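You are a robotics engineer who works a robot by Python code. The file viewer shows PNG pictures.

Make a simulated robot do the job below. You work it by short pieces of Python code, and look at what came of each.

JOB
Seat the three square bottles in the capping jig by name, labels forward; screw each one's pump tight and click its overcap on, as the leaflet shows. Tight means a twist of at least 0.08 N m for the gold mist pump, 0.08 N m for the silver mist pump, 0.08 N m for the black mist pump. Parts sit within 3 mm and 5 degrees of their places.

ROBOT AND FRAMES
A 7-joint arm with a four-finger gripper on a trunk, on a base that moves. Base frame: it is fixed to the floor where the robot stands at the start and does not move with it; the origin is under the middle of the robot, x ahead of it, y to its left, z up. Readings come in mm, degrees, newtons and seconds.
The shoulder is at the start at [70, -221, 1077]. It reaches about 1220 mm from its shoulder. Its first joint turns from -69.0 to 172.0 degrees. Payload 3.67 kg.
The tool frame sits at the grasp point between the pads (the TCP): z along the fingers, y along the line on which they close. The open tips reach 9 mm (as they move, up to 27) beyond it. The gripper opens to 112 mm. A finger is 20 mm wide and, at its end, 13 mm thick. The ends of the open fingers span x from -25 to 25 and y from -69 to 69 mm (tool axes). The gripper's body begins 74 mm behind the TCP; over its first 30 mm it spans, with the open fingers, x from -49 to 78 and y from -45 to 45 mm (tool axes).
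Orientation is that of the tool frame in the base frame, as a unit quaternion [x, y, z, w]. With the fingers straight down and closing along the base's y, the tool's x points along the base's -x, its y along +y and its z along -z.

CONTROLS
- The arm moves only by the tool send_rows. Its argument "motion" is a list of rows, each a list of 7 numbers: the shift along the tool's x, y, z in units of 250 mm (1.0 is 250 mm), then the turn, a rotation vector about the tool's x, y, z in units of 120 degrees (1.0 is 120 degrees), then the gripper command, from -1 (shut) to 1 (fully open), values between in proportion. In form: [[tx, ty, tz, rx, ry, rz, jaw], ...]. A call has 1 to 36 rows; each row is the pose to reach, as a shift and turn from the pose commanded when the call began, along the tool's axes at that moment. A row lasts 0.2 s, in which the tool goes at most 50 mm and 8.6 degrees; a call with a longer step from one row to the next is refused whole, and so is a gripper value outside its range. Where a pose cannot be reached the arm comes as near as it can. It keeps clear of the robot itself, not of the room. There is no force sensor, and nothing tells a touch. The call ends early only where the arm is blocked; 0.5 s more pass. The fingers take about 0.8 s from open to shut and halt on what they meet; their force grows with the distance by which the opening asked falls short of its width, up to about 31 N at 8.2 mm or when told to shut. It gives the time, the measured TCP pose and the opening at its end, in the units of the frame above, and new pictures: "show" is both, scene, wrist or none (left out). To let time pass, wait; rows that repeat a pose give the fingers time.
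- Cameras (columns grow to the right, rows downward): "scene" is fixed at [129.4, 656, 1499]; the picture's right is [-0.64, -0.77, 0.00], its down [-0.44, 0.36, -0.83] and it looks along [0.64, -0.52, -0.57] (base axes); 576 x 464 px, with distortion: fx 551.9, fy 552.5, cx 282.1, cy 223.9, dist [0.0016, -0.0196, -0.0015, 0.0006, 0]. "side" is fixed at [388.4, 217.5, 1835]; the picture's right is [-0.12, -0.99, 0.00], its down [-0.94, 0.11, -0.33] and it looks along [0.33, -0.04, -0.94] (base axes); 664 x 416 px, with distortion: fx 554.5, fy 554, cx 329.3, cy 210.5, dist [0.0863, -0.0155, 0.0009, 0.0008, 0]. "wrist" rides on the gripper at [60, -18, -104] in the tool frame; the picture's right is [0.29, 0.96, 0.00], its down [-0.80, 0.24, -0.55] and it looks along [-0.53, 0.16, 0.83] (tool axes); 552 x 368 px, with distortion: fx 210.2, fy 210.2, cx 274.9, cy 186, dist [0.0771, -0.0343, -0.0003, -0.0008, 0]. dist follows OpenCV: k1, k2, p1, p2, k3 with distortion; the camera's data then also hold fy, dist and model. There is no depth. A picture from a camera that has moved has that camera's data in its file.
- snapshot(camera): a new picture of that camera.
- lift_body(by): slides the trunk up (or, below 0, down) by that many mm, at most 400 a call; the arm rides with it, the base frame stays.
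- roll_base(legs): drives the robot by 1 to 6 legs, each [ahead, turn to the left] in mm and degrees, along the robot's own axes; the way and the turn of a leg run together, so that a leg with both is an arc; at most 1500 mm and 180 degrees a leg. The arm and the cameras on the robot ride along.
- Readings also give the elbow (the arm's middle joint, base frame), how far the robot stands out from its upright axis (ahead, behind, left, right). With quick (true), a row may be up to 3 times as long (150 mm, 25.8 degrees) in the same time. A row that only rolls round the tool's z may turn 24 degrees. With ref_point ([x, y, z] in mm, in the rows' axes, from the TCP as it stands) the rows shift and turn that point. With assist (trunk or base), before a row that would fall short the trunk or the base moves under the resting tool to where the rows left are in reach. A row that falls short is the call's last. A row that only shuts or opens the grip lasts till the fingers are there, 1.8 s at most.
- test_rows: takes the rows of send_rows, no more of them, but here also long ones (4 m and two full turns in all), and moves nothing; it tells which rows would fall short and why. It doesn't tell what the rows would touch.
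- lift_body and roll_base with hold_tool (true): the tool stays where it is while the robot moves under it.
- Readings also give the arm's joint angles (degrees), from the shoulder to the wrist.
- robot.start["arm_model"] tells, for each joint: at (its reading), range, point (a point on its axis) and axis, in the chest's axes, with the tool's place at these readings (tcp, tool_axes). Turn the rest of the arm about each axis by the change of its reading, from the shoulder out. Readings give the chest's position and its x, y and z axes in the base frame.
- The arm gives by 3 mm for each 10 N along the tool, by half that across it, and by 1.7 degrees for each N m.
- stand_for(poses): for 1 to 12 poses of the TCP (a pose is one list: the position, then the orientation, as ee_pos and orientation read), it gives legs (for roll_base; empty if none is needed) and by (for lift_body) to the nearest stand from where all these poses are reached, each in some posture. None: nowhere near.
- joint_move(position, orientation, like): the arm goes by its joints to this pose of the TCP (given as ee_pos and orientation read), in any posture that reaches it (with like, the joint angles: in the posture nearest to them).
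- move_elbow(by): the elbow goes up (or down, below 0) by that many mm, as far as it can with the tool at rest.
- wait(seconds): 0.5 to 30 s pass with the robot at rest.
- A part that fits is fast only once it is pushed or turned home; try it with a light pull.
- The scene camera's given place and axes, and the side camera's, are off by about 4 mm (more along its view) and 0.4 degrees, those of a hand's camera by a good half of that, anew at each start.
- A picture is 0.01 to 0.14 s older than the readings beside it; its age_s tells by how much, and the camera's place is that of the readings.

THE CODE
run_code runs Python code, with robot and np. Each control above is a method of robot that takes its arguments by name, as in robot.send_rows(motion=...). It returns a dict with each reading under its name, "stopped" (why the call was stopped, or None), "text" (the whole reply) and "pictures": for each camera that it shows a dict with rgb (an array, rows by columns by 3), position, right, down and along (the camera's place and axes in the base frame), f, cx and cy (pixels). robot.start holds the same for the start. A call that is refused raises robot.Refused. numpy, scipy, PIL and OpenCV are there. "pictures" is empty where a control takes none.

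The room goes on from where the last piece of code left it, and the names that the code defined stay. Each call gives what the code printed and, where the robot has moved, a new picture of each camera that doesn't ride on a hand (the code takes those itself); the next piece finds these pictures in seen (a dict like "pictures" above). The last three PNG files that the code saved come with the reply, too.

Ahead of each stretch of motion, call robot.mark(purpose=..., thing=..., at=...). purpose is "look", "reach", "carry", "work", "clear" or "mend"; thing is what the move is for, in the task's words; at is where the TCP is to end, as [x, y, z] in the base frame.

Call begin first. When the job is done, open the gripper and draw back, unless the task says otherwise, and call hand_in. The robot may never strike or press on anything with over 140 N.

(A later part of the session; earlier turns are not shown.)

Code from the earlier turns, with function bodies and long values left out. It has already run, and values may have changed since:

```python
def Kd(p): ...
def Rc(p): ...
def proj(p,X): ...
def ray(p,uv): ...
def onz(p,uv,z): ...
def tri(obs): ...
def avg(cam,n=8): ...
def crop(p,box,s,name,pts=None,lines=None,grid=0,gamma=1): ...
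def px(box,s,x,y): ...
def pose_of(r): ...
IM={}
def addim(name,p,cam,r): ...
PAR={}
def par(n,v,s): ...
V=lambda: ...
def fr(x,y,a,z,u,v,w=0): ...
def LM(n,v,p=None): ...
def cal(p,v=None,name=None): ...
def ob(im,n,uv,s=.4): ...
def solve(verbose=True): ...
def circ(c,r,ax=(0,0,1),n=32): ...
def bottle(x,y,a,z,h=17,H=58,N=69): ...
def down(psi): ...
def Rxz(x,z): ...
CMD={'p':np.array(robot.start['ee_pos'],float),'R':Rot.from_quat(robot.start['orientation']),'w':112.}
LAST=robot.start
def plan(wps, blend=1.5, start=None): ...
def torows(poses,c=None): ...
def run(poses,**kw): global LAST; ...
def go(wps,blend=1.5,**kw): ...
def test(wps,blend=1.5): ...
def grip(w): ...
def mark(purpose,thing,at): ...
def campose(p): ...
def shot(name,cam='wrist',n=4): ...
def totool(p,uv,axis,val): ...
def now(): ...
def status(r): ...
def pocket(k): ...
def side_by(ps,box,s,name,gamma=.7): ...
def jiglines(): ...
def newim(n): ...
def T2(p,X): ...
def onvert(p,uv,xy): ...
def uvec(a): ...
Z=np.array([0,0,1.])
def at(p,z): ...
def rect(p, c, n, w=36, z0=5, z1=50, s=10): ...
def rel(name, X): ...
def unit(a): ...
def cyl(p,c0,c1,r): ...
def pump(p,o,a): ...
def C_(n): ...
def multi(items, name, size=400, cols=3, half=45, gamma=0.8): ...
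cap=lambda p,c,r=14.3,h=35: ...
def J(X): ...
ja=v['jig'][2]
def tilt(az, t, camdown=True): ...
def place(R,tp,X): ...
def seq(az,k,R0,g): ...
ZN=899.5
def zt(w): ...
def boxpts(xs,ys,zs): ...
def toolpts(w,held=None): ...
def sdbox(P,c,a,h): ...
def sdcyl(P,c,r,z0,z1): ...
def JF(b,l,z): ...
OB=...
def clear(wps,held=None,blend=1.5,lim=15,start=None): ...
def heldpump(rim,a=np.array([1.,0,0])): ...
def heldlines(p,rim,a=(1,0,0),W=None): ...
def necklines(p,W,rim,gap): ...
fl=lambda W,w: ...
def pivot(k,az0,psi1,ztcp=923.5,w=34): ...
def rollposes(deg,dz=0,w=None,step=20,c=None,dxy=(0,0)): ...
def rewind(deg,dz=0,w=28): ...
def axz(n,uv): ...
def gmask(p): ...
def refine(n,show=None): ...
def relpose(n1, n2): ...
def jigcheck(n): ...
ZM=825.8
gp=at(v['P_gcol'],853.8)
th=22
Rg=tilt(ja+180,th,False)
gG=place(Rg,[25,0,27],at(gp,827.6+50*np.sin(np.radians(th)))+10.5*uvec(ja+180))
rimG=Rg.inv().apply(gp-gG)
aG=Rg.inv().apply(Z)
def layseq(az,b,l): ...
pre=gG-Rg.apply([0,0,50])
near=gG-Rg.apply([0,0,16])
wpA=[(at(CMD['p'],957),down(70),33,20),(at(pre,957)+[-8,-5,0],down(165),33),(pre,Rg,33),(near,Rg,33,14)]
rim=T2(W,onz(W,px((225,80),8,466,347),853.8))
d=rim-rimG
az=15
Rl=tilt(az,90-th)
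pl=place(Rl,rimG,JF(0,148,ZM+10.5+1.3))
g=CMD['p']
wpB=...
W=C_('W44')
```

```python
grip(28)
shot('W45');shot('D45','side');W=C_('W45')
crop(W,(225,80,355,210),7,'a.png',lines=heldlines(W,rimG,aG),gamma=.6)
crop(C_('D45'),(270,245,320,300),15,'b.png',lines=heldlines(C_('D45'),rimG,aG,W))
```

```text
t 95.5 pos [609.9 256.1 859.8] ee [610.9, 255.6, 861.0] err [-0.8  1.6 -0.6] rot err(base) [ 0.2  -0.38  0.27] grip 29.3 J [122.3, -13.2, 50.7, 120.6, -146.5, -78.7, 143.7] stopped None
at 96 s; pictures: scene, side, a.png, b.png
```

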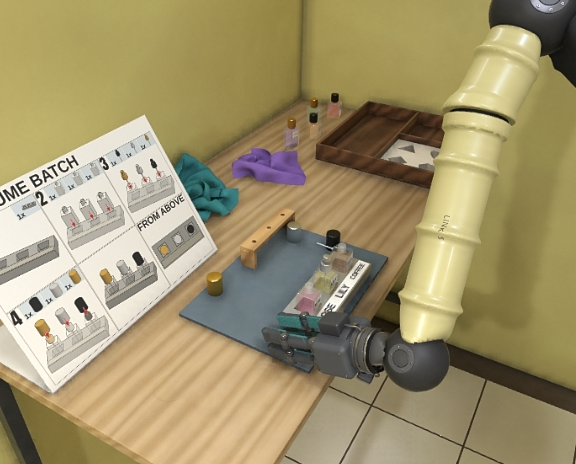

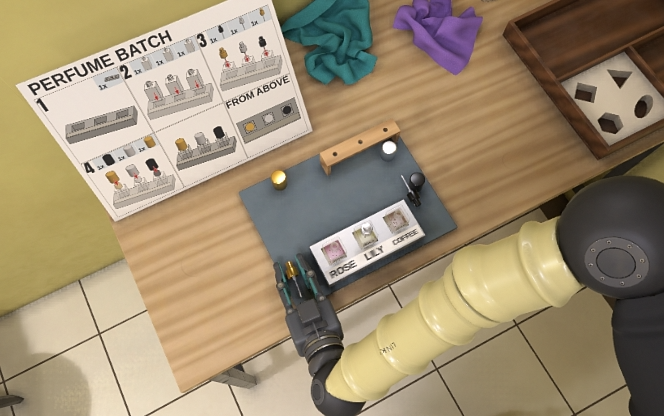

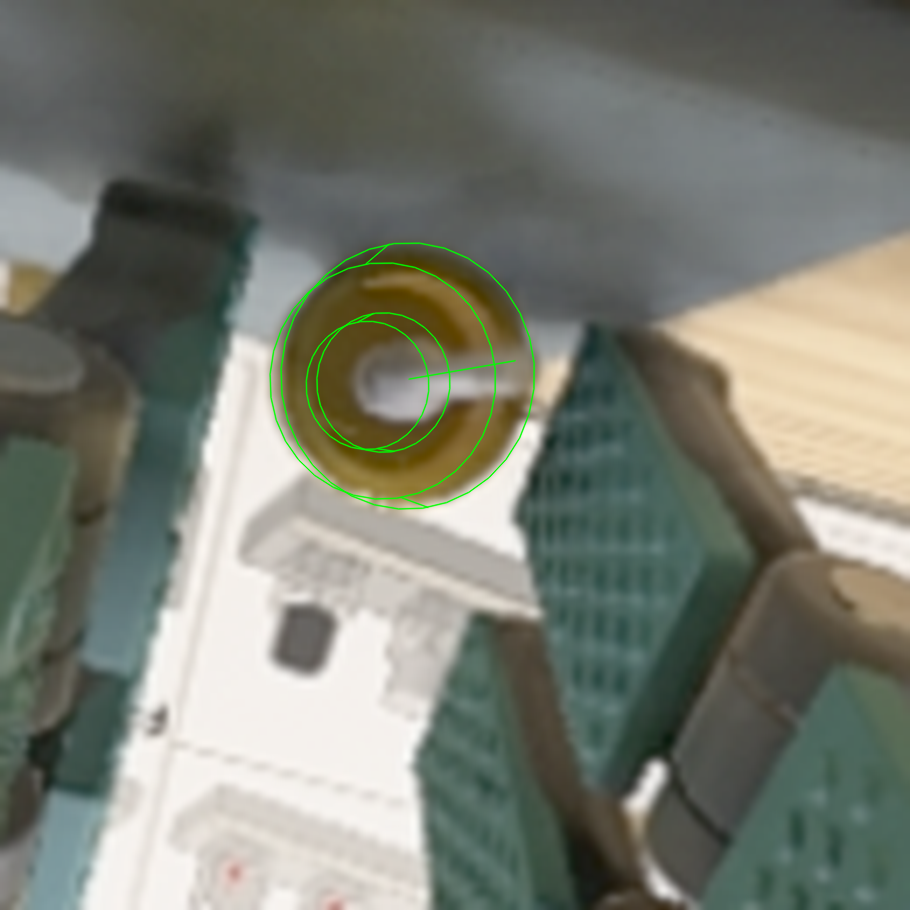

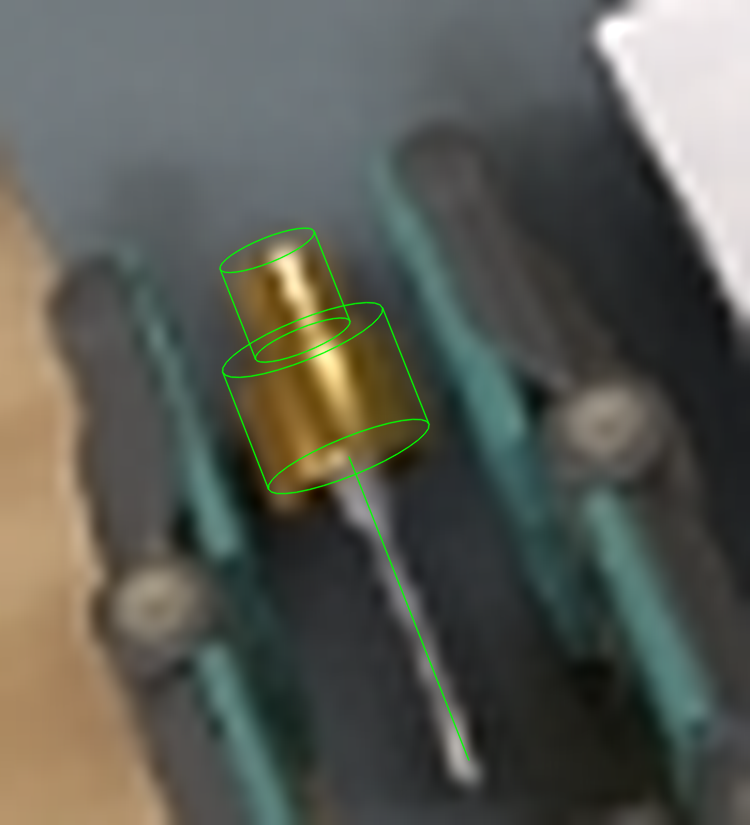

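```python
oG=at(JF(0,148,0)+1.0*uvec(az+180),836.3);rimT=np.array([24.,0,18.])
Rv=down(az+180);gv=place(Rv,rimT,oG)+[0,0,.5];wp=[]
for t in(55,42,28,14,0):
    f=1-t/68;p=CMD['p']*(1-f)+gv*f
    p[2]=gv[2]-27+25*np.sin(np.radians(t))+27*np.cos(np.radians(t))+6*np.sin(np.pi*f)**.6 if t else gv[2]
    wp.append((p,tilt(az,t),32))
clear(wp);test(wp)
mark('reach','gold mist pump',gv)
go(wp)
shot('W46');W=C_('W46')
crop(W,(220,20,360,200),6,'a.png',lines=heldlines(W,rimT),gamma=.8)
```

```text
10 rows; near: {('finger', 'table'): (2.0, 10), ('finger', 'jig'): (14.5, 10)}
10 rows
every row is in reach
t 97.9 pos [638.2 263.7 853.8] ee [640.2, 264.1, 855.6] err [-2.6  1.  -1. ] rot err(base) [-0.    0.14  0.16] grip 32.0 J [112.9, -1.9, 64.6, 91.9, -65.5, -65.2, 68.0] stopped None
at 98 s; pictures: scene, side, a.png
```

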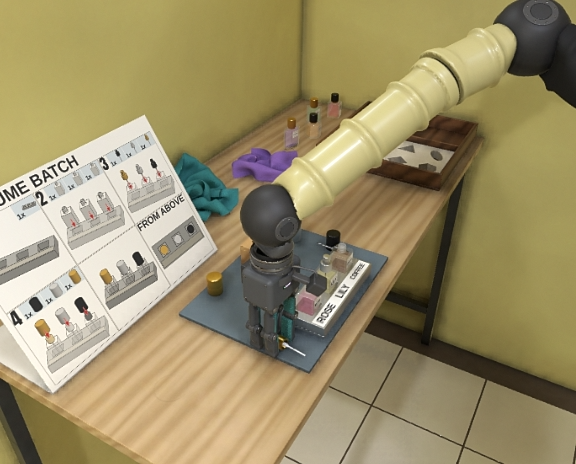

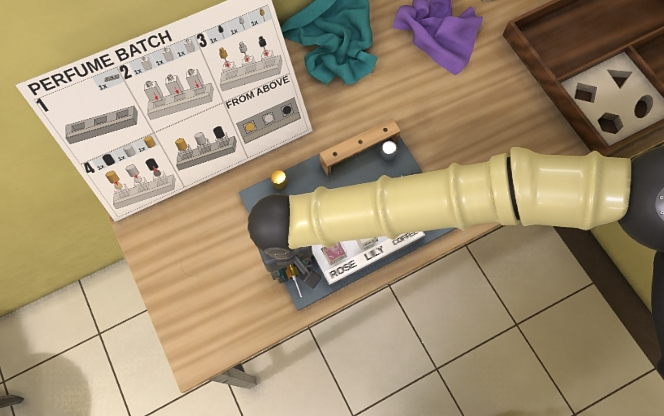

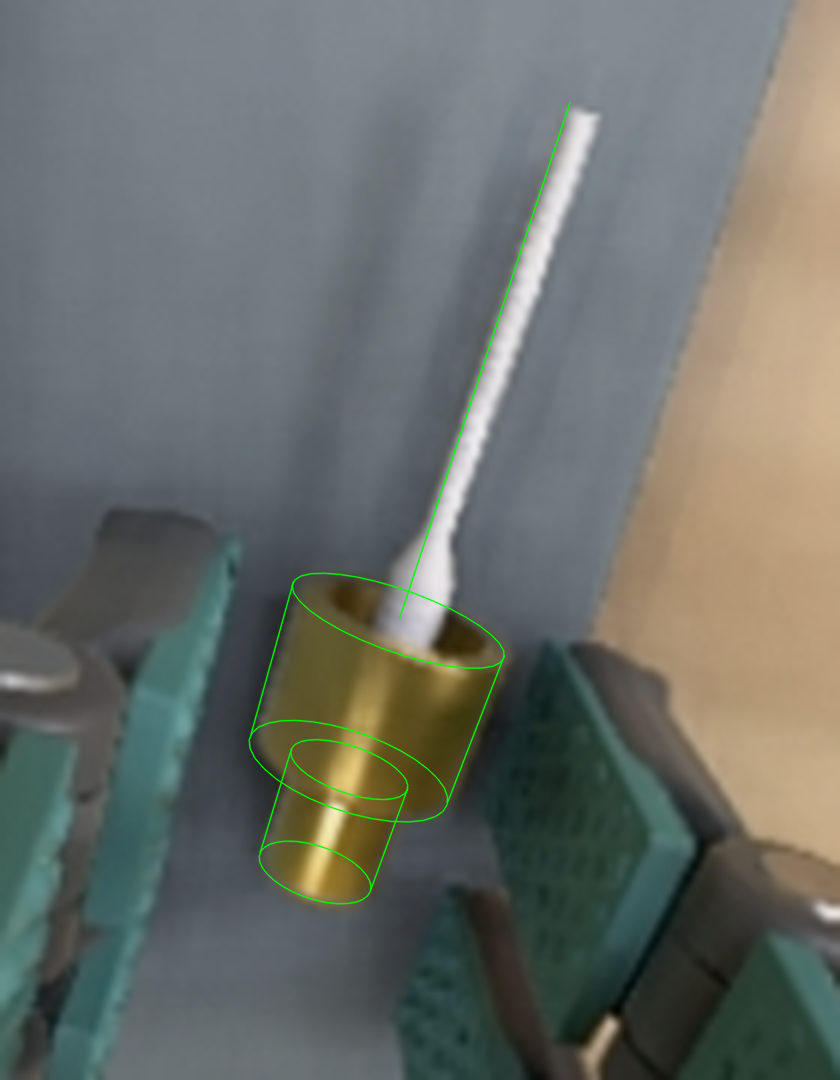

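```python
grip(12)
shot('W47');W=C_('W47')
crop(W,(220,20,360,200),5,'a.png',lines=heldlines(W,rimT),gamma=.8)
def insertpath(k,az,az0,rimT,gap=47):
    Rh=tilt(az,90);hov=place(Rh,rimT,at(pocket(k),ZN+1.5+gap));p=CMD['p']
    return [(at(p,915),None,None,30),(at(p*.6+hov*.4,985),tilt(az0*.4+az*.6,32),None),(hov+[0,0,16],tilt(az,80),None),(hov,Rh,None,12)],Rh,hov
for az in(45,55,65,75):
    wp,Rh,hov=insertpath('R',az,15,rimT)
    print(az);test(wp+[(hov-53*Z,Rh,None)]);clear(wp+[(hov-53*Z,Rh,None)],heldpump(rimT),lim=20)
```

```text
t 98.4 pos [638.4 263.5 853.6] ee [640.4, 263.9, 855.4] err [-2.4  0.8 -1.2] rot err(base) [-0.04  0.14  0.14] grip 21.1 J [112.9, -1.8, 64.5, 91.9, -65.5, -65.2, 68.0] stopped None
45
17 rows
would fall short: row 14, 15, 16, 17 (row 14: joint 5 at its end (1 is at the shoulder); short by 6.0 mm and 6.0 degrees; another posture of the arm reaches the last pose; with assist the robot looks for a place from which the rows are in reach)
17 rows; near: {('finger', 'table'): (12.6, 1), ('held', 'table'): (9.9, 1), ('held', 'botR'): (-17.5, 16), ('finger', 'botR'): (-1.5, 17), ('held', 'jig'): (2.8, 17), ('finger', 'botL'): (14.6, 17), ('cam', 'table'): (19.5, 17)}
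55
18 rows
every row is in reach
18 rows; near: {('finger', 'table'): (12.1, 1), ('held', 'table'): (9.4, 1), ('held', 'botR'): (-17.5, 17), ('finger', 'botR'): (-1.5, 18), ('finger', 'silverp'): (17.7, 18), ('held', 'jig'): (2.8, 18), ('finger', 'botL'): (9.2, 18), ('prox', 'botL'): (15.6, 18), ('cam', 'table'): (13.7, 18)}
65
18 rows
every row is in reach
18 rows; near: {('finger', 'table'): (12.8, 1), ('held', 'table'): (10.1, 1), ('held', 'botR'): (-17.5, 18), ('finger', 'botR'): (-1.5, 18), ('finger', 'botL'): (8.5, 18), ('finger', 'silverp'): (10.4, 18), ('prox', 'botL'): (8.8, 18), ('prox', 'silverp'): (9.5, 18), ('cam', 'jig'): (9.8, 18), ('held', 'jig'): (2.8, 18), ('cam', 'table'): (12.2, 18)}
75
19 rows
every row is in reach
19 rows; near: {('finger', 'table'): (12.5, 1), ('held', 'table'): (9.8, 1), ('held', 'botR'): (-17.5, 18), ('finger', 'botR'): (-1.5, 19), ('finger', 'botL'): (8.5, 19), ('finger', 'silverp'): (5.8, 19), ('prox', 'botL'): (1.2, 19), ('prox', 'silverp'): (-1.8, 19), ('body', 'botL'): (15.3, 19), ('body', 'botC'): (10.9, 19), ('cam', 'jig'): (-6.4, 19), ('held', 'jig'): (2.8, 19), ('cam', 'table'): (8.2, 19)}
at 99 s; pictures: scene, side, a.png
```

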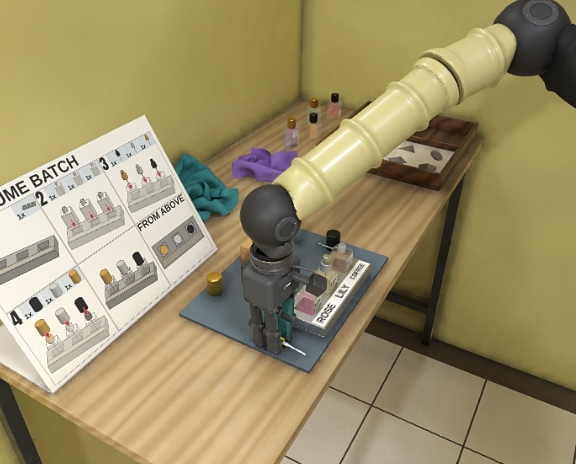

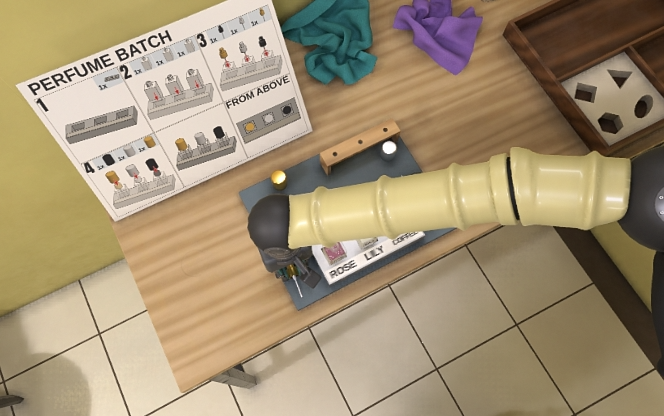

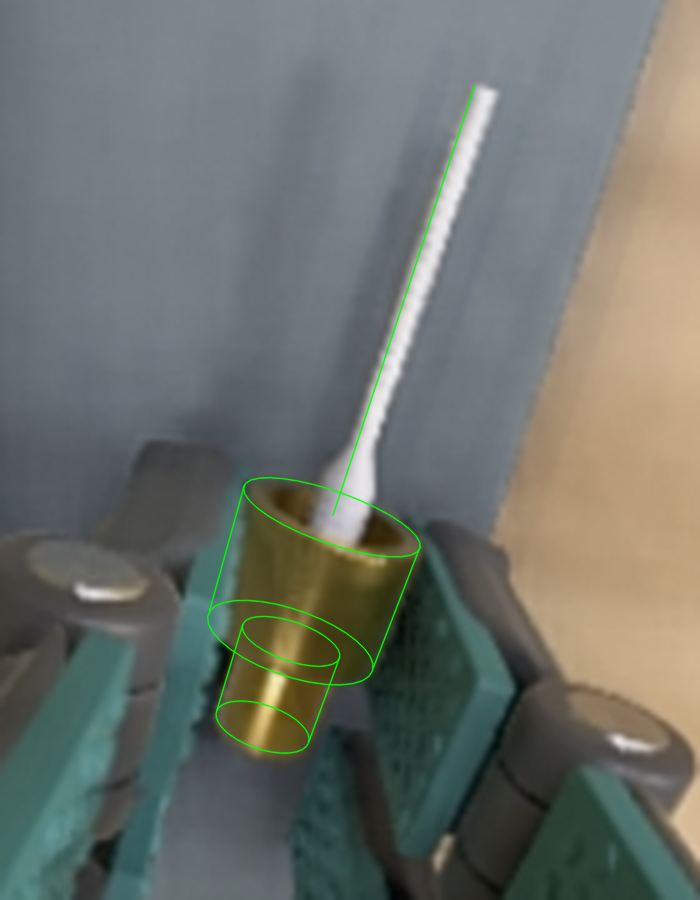

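```python
rimT=np.array([23.9,0.4,17.6])
wp,Rh,hov=insertpath('R',56,15,rimT);test(wp+[(hov-53*Z,Rh,None)])
mark('carry','gold mist pump',hov-51*Z)
go(wp)
shot('W48');shot('S48','scene');W=C_('W48')
crop(W,(285,0,365,80),11,'a.png',lines=heldlines(W,rimT)+necklines(W,W,rimT,47),gamma=1.3)
crop(W,(285,0,365,80),11,'b.png',gamma=1.3)
crop(IM['S48'],(280,245,340,315),13,'c.png')
```

```text
18 rows
every row is in reach
t 103.3 pos [638.9 164.6 970.5] ee [636.7, 165.9, 971.4] err [ 0.4  0.3 -1.4] rot err(base) [-0.03 -0.07 -0.13] grip 21.1 J [45.5, 28.3, 122.9, 128.9, -163.9, -37.6, 39.3] stopped None
at 103 s; pictures: scene, side, a.png, b.png, c.png
```

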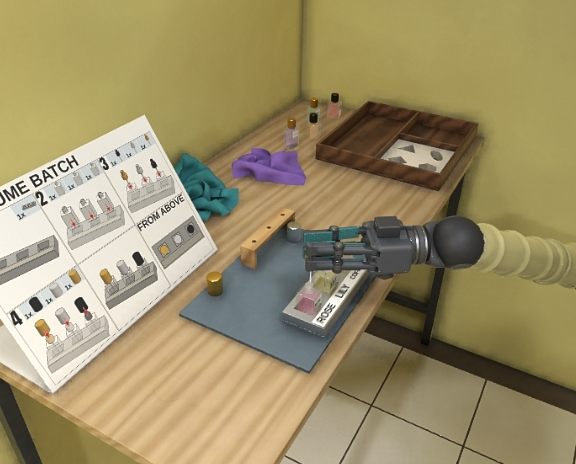

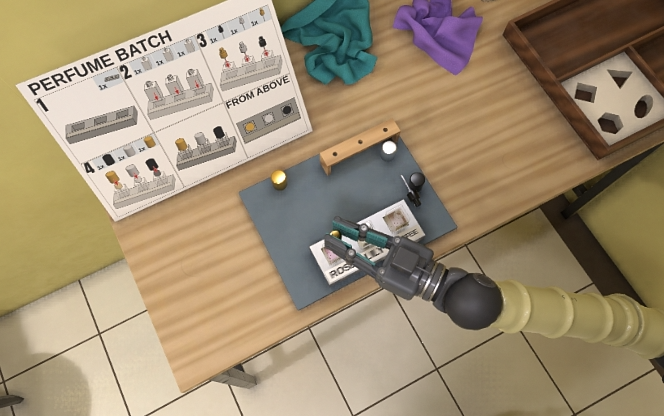

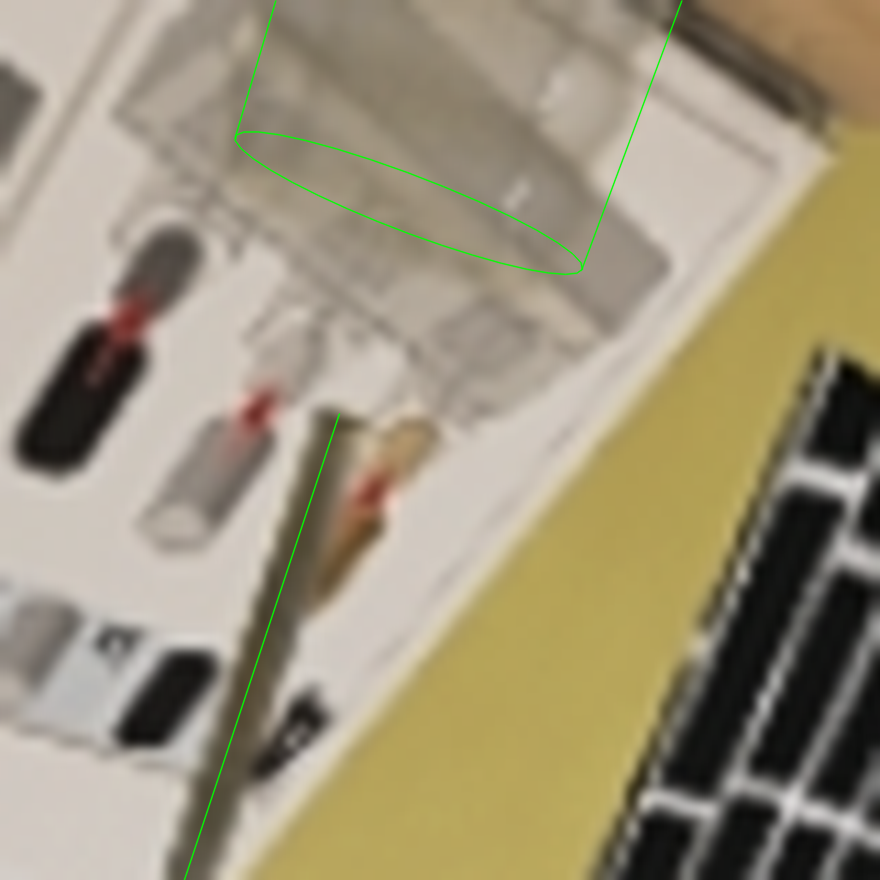

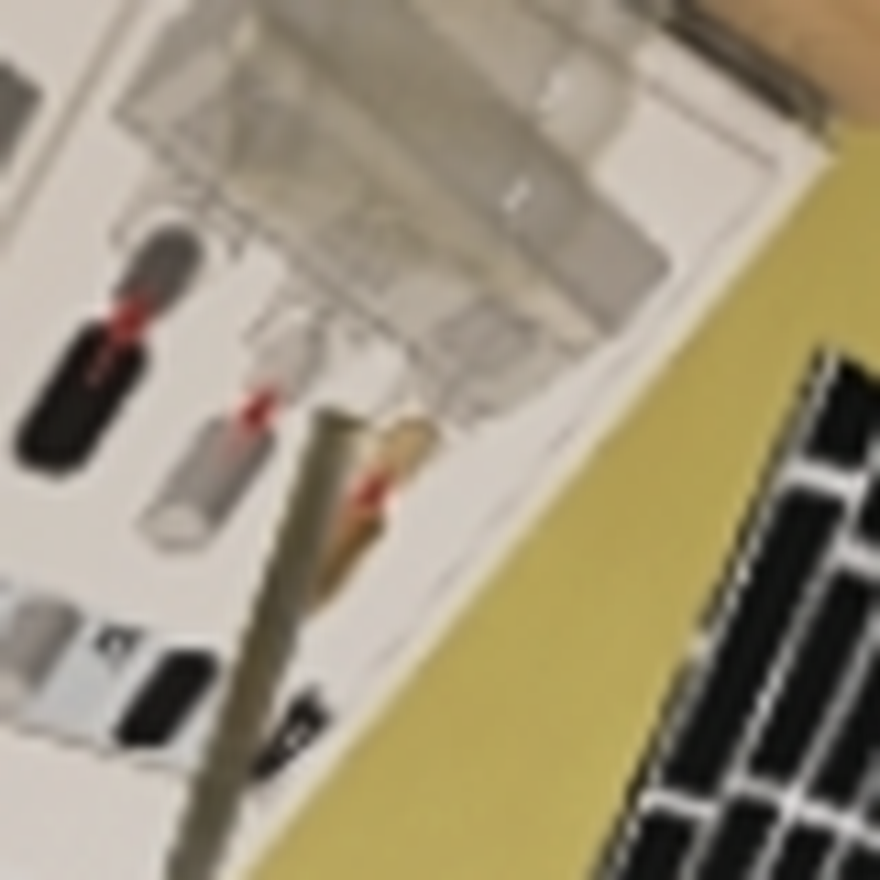

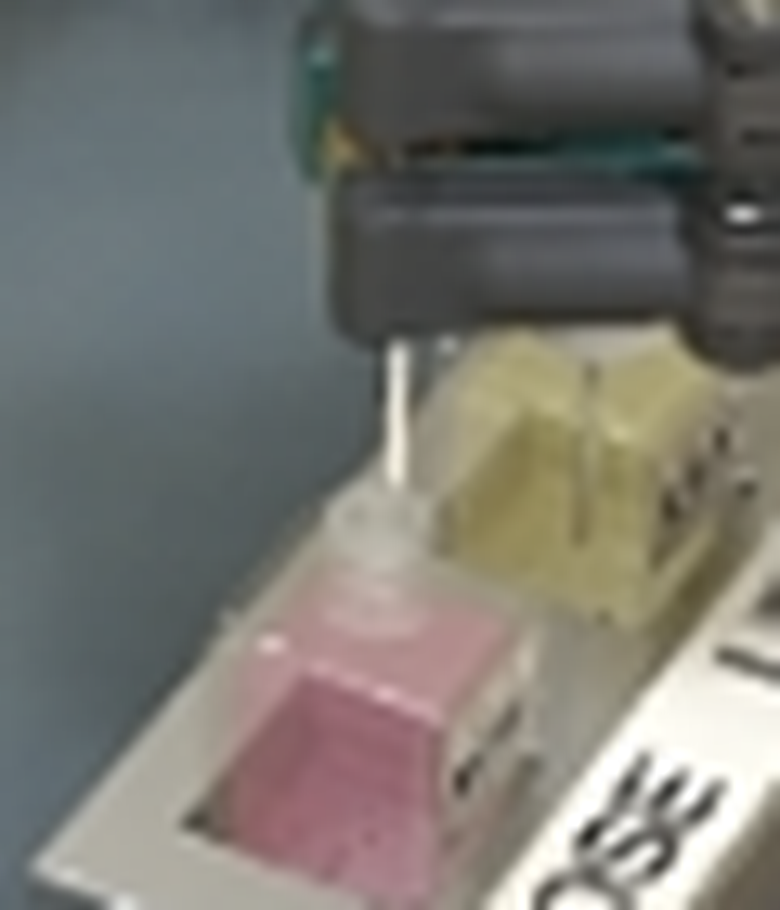

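```python
print(LAST['text'])
Dc=C_('D0')
for uv in((545,212),(600,290),(655,360)): print('wall foot',np.round(onz(Dc,uv,0)))
print(J(np.array(LAST['elbow'])))
p1=CMD['p']+CMD['R'].apply([0,-.8,1.7])
test([(p1,None,None),(p1-52*Z,None,None,10)])
```

```text
time: 103.3
ee_pos: [636.7, 165.9, 971.4]
orientation: [-0.331, 0.625, 0.331, 0.625]
grip_width: 21.1
joint angles: [45.5, 28.3, 122.9, 128.9, -163.9, -37.6, 39.3]
elbow: [424.1, -438.5, 758.9]
joints allow a turn about the tool's z of: [170.0, -210.0]
trunk travel left (down, up): [-525.0, 315.0]
robot x, y, heading: [5.2, 0.4, 0.1]
stands out: [671.0, 280.0, 300.0, 532.0]
chest position: [0.1, -0.2, 1078.6]
chest axes: [[1.0, -0.0001, -0.0001], [0.0001, 1.0, 0.0002], [0.0001, -0.0002, 1.0]]
wall foot [ 926. -597.    0.]
wall foot [ 641. -702.    0.]
wall foot [ 410. -802.    0.]
[-427.9 -433.4  758.9]
7 rows
every row is in reach
at 103 s; pictures: scene, side
```

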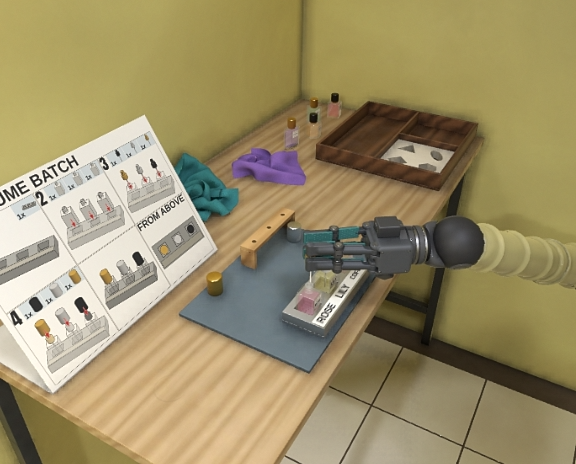

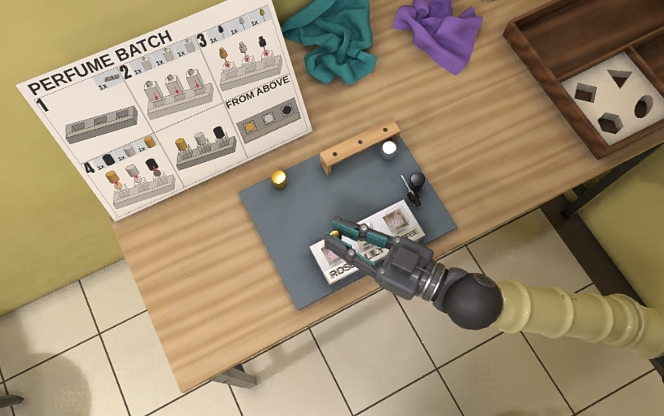

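```python
go([(p1-2*Z,None,None,3),(p1-10*Z,None,None,5),(p1-38*Z,None,None,10)])
shot('W49');shot('S49','scene');W=C_('W49');print(LAST['elbow'])
crop(W,(255,70,345,160),10,'a.png',lines=heldlines(W,rimT)+necklines(W,W,rimT,7))
crop(W,(255,70,345,160),10,'b.png')
crop(IM['S49'],(280,255,340,320),13,'c.png')
```

```text
t 105.1 pos [641.5 165.5 931.6] ee [639.9, 164.8, 933.5] err [ 1.5  0.2 -2.3] rot err(base) [-0.12  0.12 -0.15] grip 21.1 J [40.0, 27.5, 124.3, 127.3, -164.2, -34.7, 34.6] stopped None
[390.3, -434.2, 726.2]
at 105 s; pictures: scene, side, a.png, b.png, c.png
```

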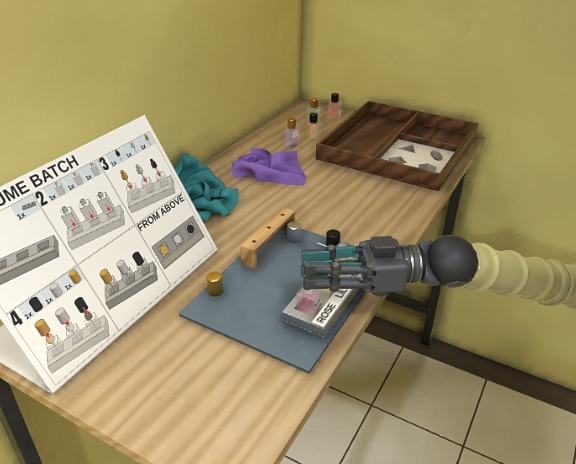

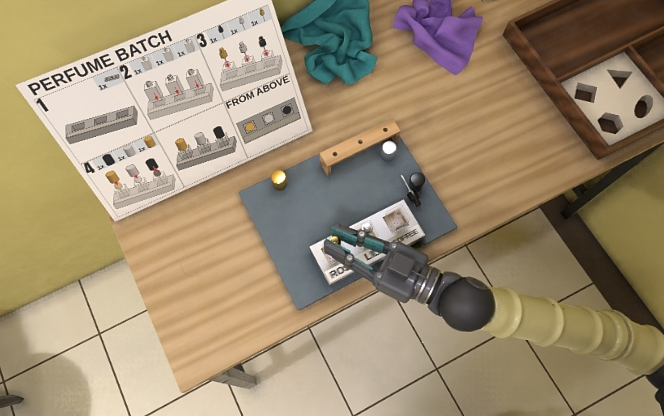

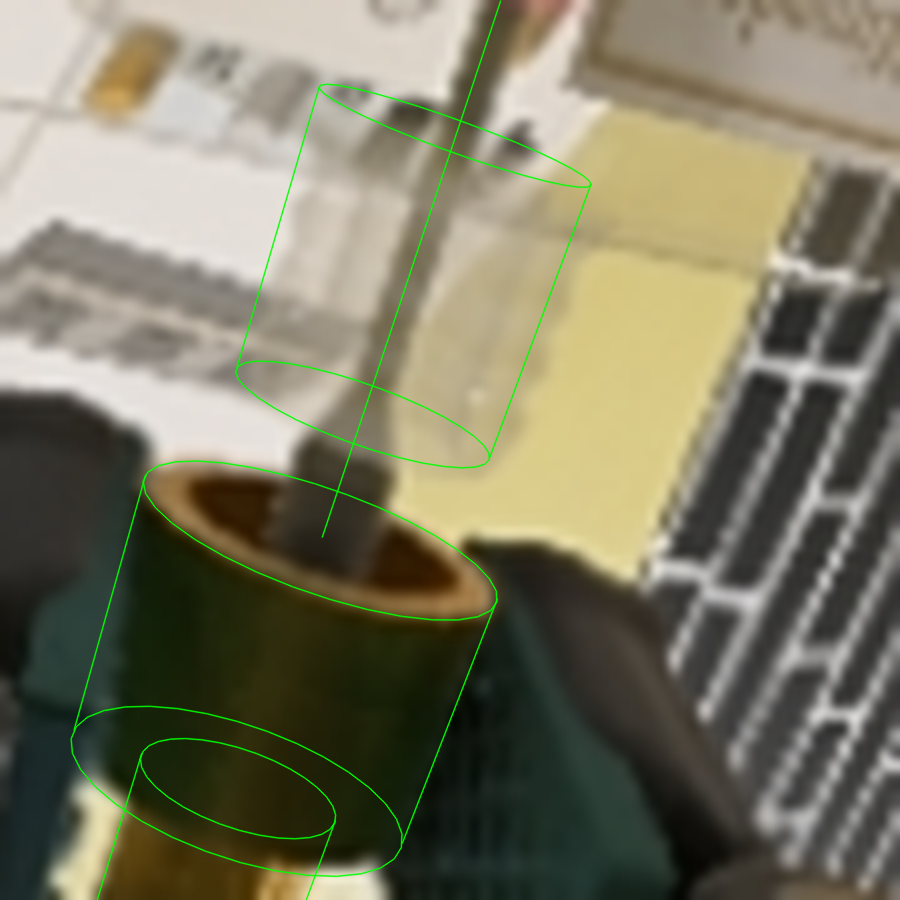

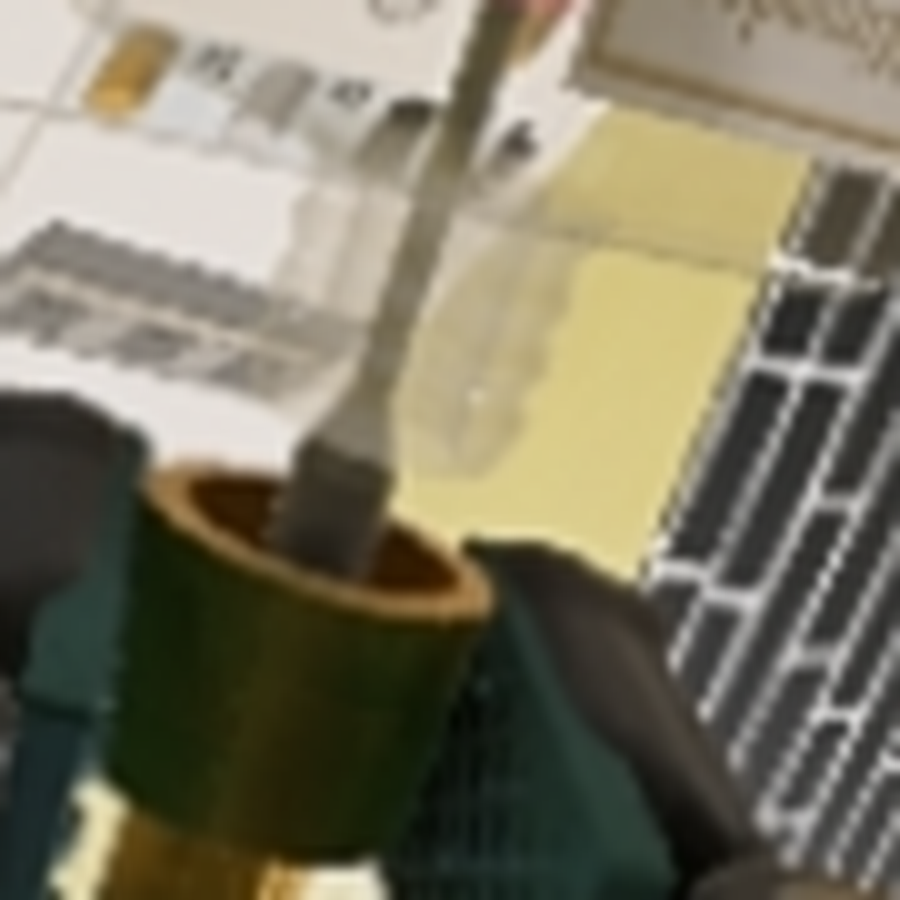

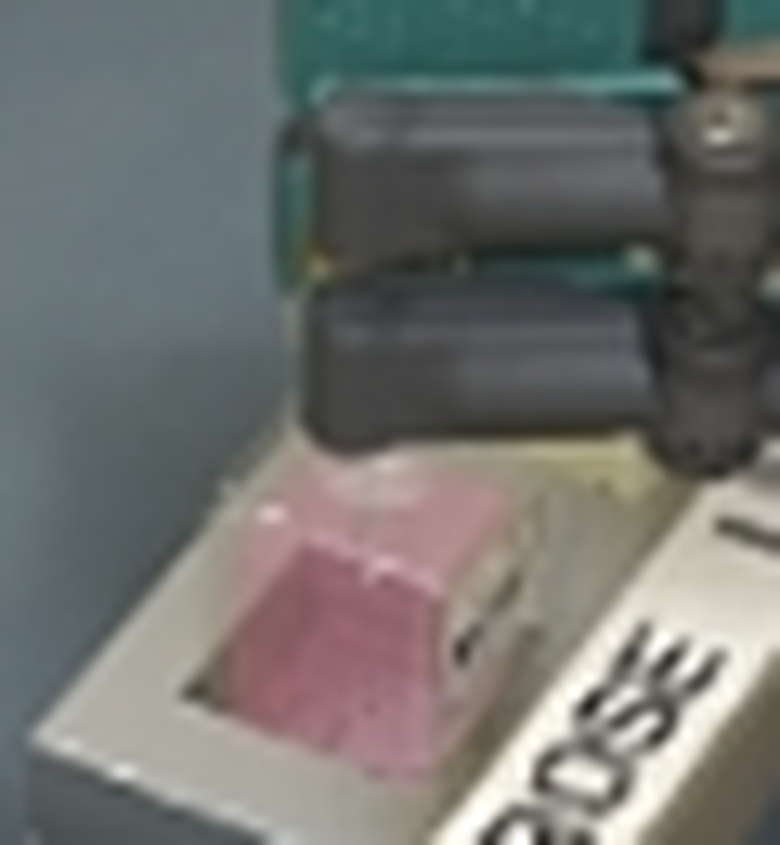

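```python
p1=CMD['p']+CMD['R'].apply([0,.4,0])
go([(p1-3*Z,None,None,3),(p1-12.3*Z,None,None,4)])
shot('W50');W=C_('W50')
crop(W,(235,60,365,190),8,'a.png',lines=heldlines(W,rimT))
```

```text
t 106.5 pos [639.6 166.7 919.3] ee [637.6, 166.6, 919.5] err [-0.1  1.2 -2.3] rot err(base) [ 0.02 -0.08 -0.02] grip 21.1 J [38.0, 27.0, 125.1, 126.9, -164.1, -33.9, 32.5] stopped None
at 106 s; pictures: scene, side, a.png
```

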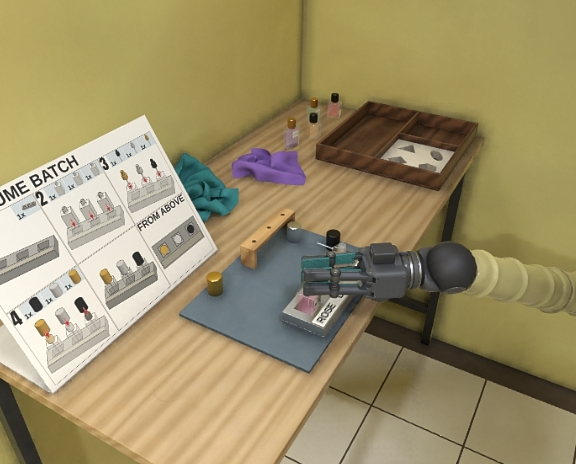

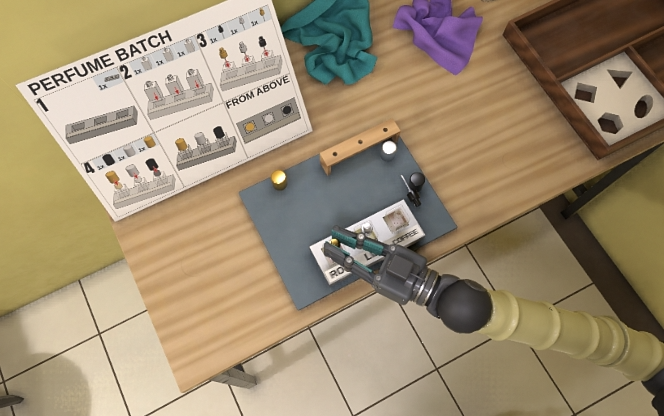

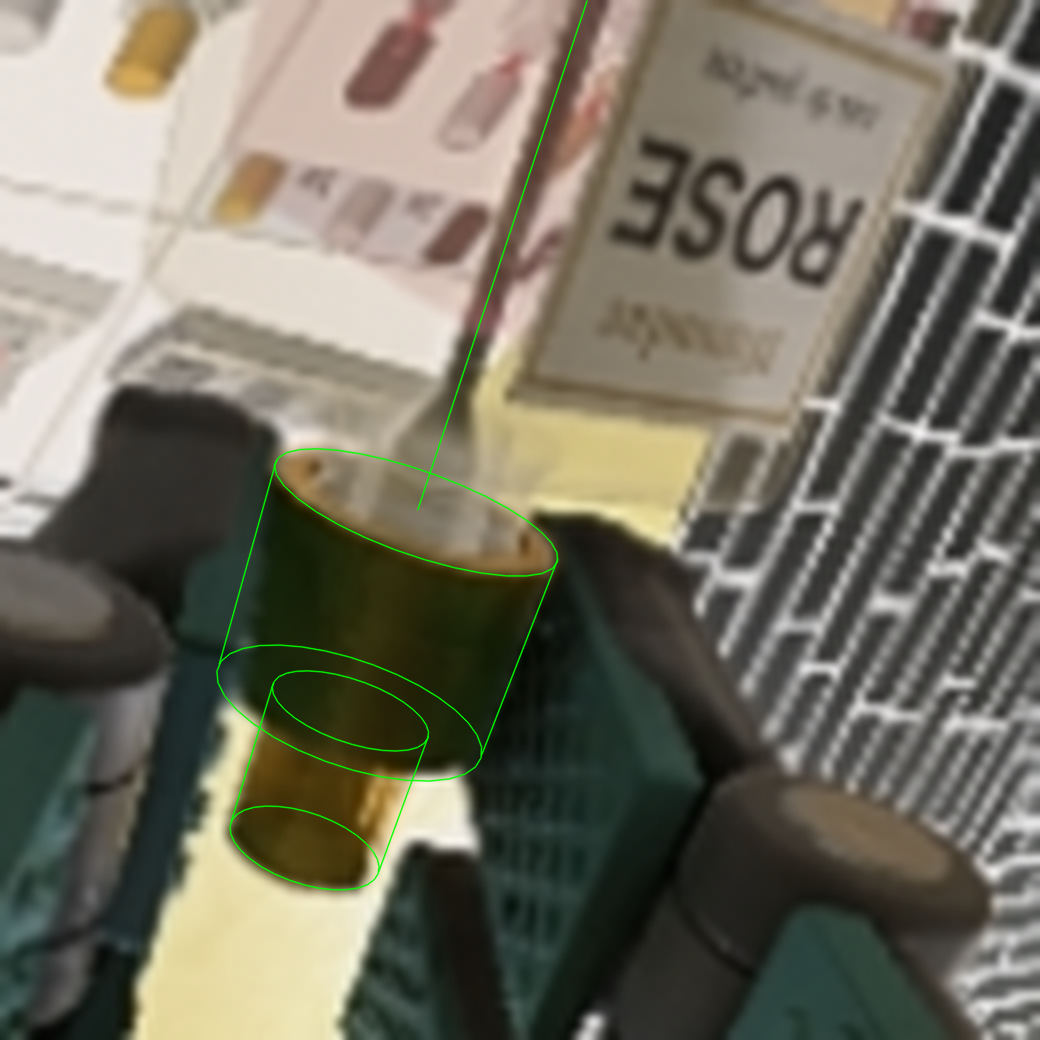

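```python
grip(33)
shot('W51');W=C_('W51')
crop(W,(235,60,365,190),7,'a.png',lines=heldlines(W,rimT))
wp=pivot('R',56,300,ztcp=922.5,w=33);clear(wp)
ps=plan(wp);c={'p':ps[-1][0],'R':ps[-1][1],'w':33}
for extra in(0,60,100,120,135):
    q=ps+(rollposes(-extra,c=c,step=23) if extra else [])
    print(extra,len(q),robot.test_rows(motion=torows(q))['text'])
```

```text
t 107.0 pos [639.1 165.5 920.5] ee [637.7, 165.9, 922.4] err [-0.6  0.  -1.1] rot err(base) [-0.07  0.12  0.03] grip 33.1 J [38.1, 27.0, 125.1, 126.9, -164.0, -34.0, 32.5] stopped None
16 rows; near: {('finger', 'botR'): (8.4, 1), ('finger', 'botL'): (8.1, 1), ('finger', 'silverp'): (4.6, 2), ('prox', 'silverp'): (12.7, 1)}
0 16 every row is in reach
60 20 every row is in reach
100 22 every row is in reach
120 23 every row is in reach
135 23 every row is in reach
at 107 s; pictures: scene, side, a.png
```

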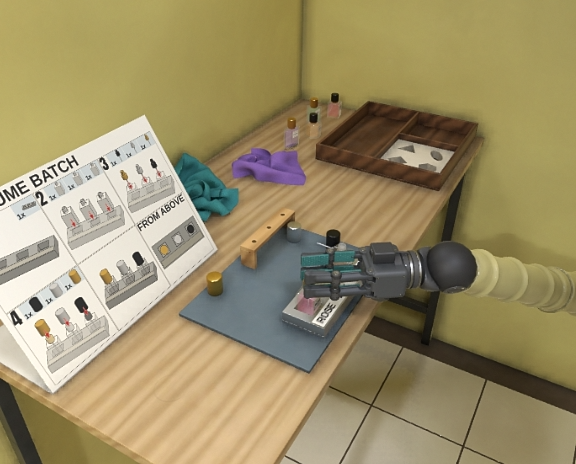

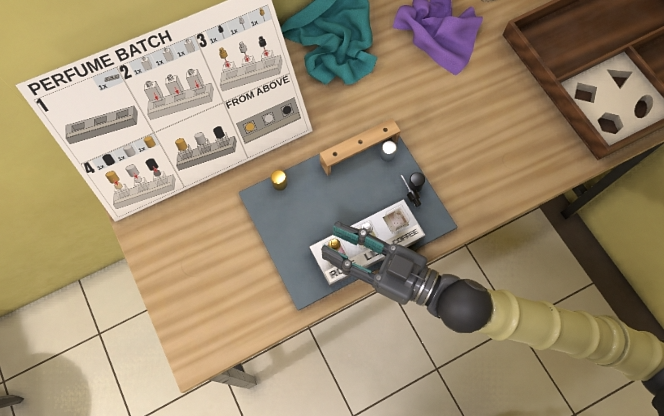

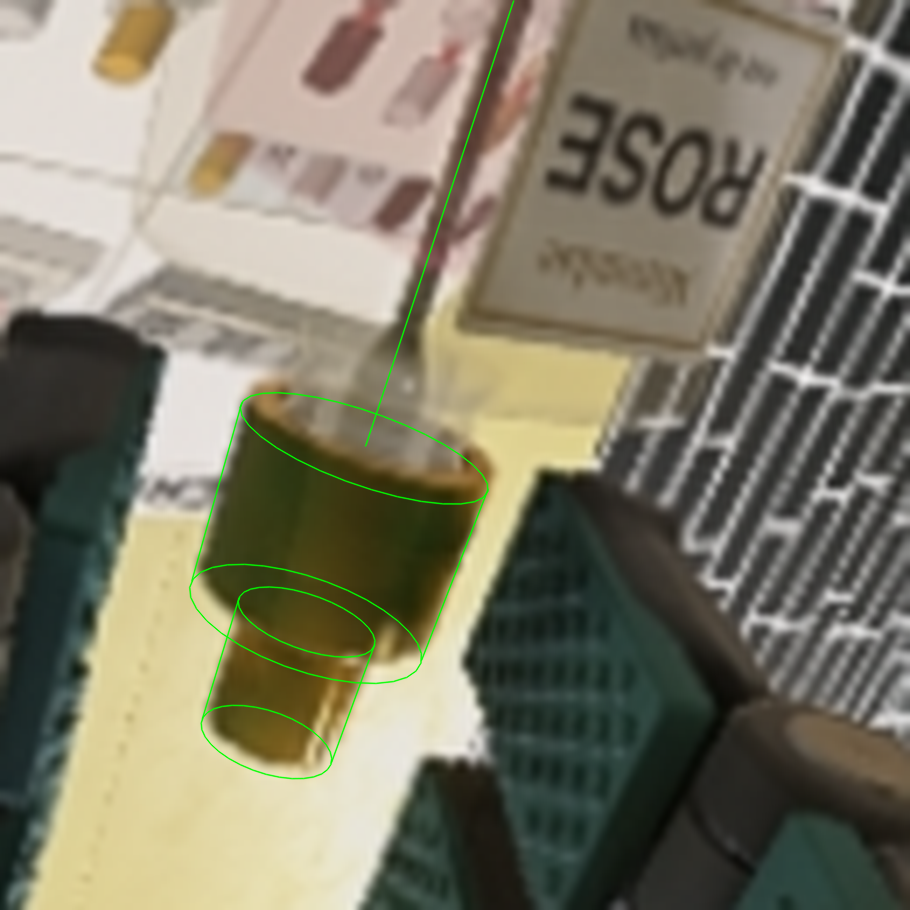

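```python
def pivot(k,az0,psi1,ztcp=923.5,w=34,ex=3):
    wp=[];c=pocket(k)
    for t in(75,60,45,30,15,0):
        f=1-t/90;az=az0+(psi1-180-az0)*f**ex;R=tilt(az,t)
        p=at(c,0)-uvec(az)*(18*np.sin(np.radians(t))*(1-.4*f));p[2]=ztcp-27+25*np.sin(np.radians(t))+27*np.cos(np.radians(t))+5*np.sin(np.pi*f)
        wp.append((p,R,w))
    return wp
wp=pivot('R',56,270,ztcp=922.5,w=32);clear(wp)
ps=plan(wp);c={'p':ps[-1][0],'R':ps[-1][1],'w':32}
q=ps+rollposes(-155,c=c,step=23,w=29)
t_=robot.test_rows(motion=torows(q))['text'];print(len(q),t_);assert 'every' in t_
mark('reach','gold mist pump',wp[-1][0])
r=run(q);print(r['text'])
shot('W52');refine('W52');W=C_('W52')
crop(W,(215,90,345,220),7,'a.png',lines=pump(W,at(pocket('R'),894),-Z))
for d in(340,360,370,380): print(d,robot.test_rows(motion=torows(rollposes(d)))['text'])
```

```text
14 rows; near: {('finger', 'botR'): (8.4, 1), ('finger', 'botL'): (8.7, 1), ('finger', 'silverp'): (5.7, 1), ('prox', 'silverp'): (13.5, 1)}
22 every row is in reach
t 111.9 pos [648.4 180.2 921.6] ee [648.1, 178.5, 923.4] err [ 0.4  1.  -0.9] rot err(base) [0.23 0.16 0.13] grip 29.1 J [91.1, 12.1, 96.8, 98.8, -87.7, -96.7, -158.2] stopped None
time: 111.9
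ee_pos: [648.1, 178.5, 923.4]
orientation: [0.843, 0.538, 0.0, -0.002]
grip_width: 29.1
joint angles: [91.1, 12.1, 96.8, 98.8, -87.7, -96.7, -158.2]
elbow: [586.9, -292.6, 1086.1]
joints allow a turn about the tool's z of: [330.0, -10.0]
trunk travel left (down, up): [-525.0, 315.0]
robot x, y, heading: [5.2, 0.4, 0.1]
stands out: [697.0, 280.0, 300.0, 363.0]
chest position: [0.4, -0.2, 1070.9]
chest axes: [[1.0, 0.0, -0.0006], [0.0, 1.0, 0.0004], [0.0006, -0.0004, 1.0]]
W52 pts 73 rms 0.09 corr [-0.17  0.08  5.33 -0.02  0.01 -0.  ] sd [0.32 0.3  0.5 ] tcp [648.2 180.2 926.9]
340 every row is in reach
360 every row is in reach
370 every row is in reach
380 would fall short: row 20 (row 20: the arm would meet the robot's body; short by 0.0 mm and 8.0 degrees; another posture of the arm reaches the last pose; with assist the robot looks for a place from which the rows are in reach)
at 112 s; pictures: scene, side, a.png
```

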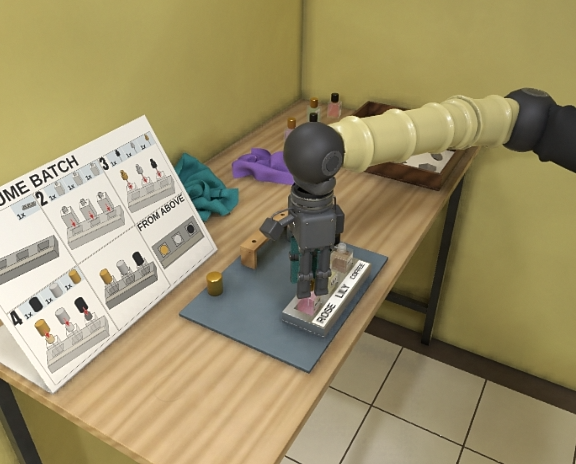

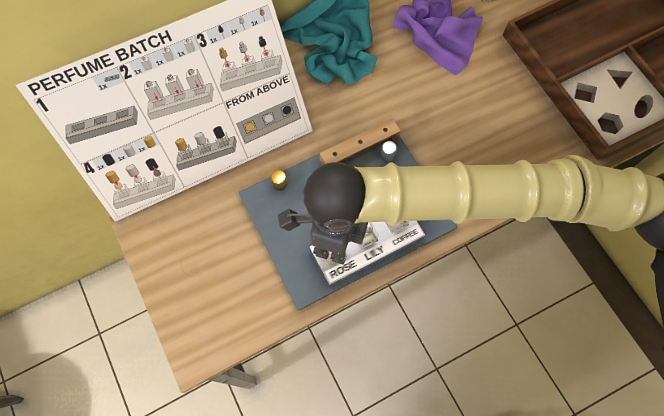

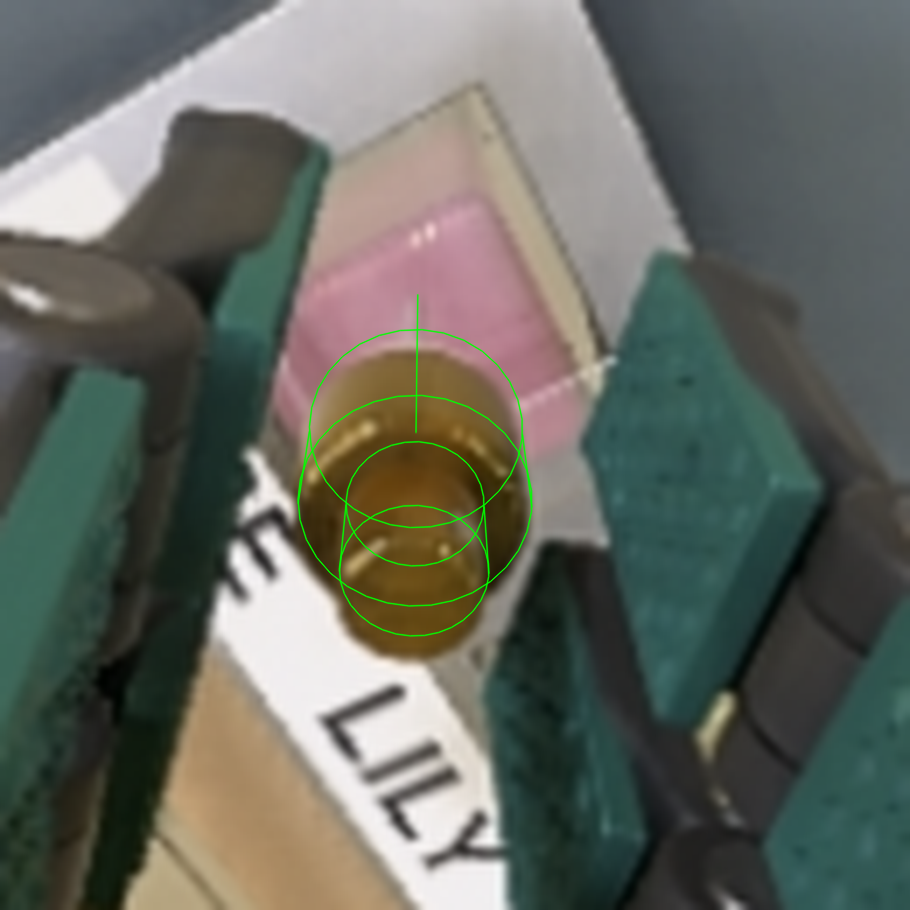

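```python
PAR['n_W52'][0][:]=0
mark('work','gold mist pump',CMD['p']-4.5*Z)
grip(15)
shot('W53')
r=run(rollposes(368,-2.8,step=21))
shot('W54');shot('S54','scene');jigcheck('S54');print(r['elbow'])
side_by([IM['W53'],IM['W54']],(235,95,320,200),8,'a.png',gamma=.7)
```

```text
t 112.7 pos [647.7 181.5 922.1] ee [647.9, 179.7, 922.8] err [-0.2  2.4 -0.4] rot err(base) [-0.07 -0.2   0.09] grip 18.7 J [91.2, 12.0, 96.6, 98.9, -87.9, -96.7, -158.0] stopped None
t 120.1 pos [648.4 178.8 919. ] ee [648.2, 179.5, 919.3] err [ 0.5 -0.3 -0.7] rot err(base) [ 0.28 -0.26  0.04] grip 17.6 J [142.5, -11.9, 36.6, 99.0, -19.2, -45.2, 172.8] stopped None
jig shift px [[0.019999999552965164, 0.05999999865889549], [-0.25999999046325684, -0.36000001430511475], [1.3600000143051147, 0.44999998807907104], [0.03999999910593033, 0.10000000149011612], [0.009999999776482582, 0.05000000074505806], [0.07000000029802322, 0.029999999329447746]]
[399.8, -92.5, 1455.2]
at 120 s; pictures: scene, side, a.png
```

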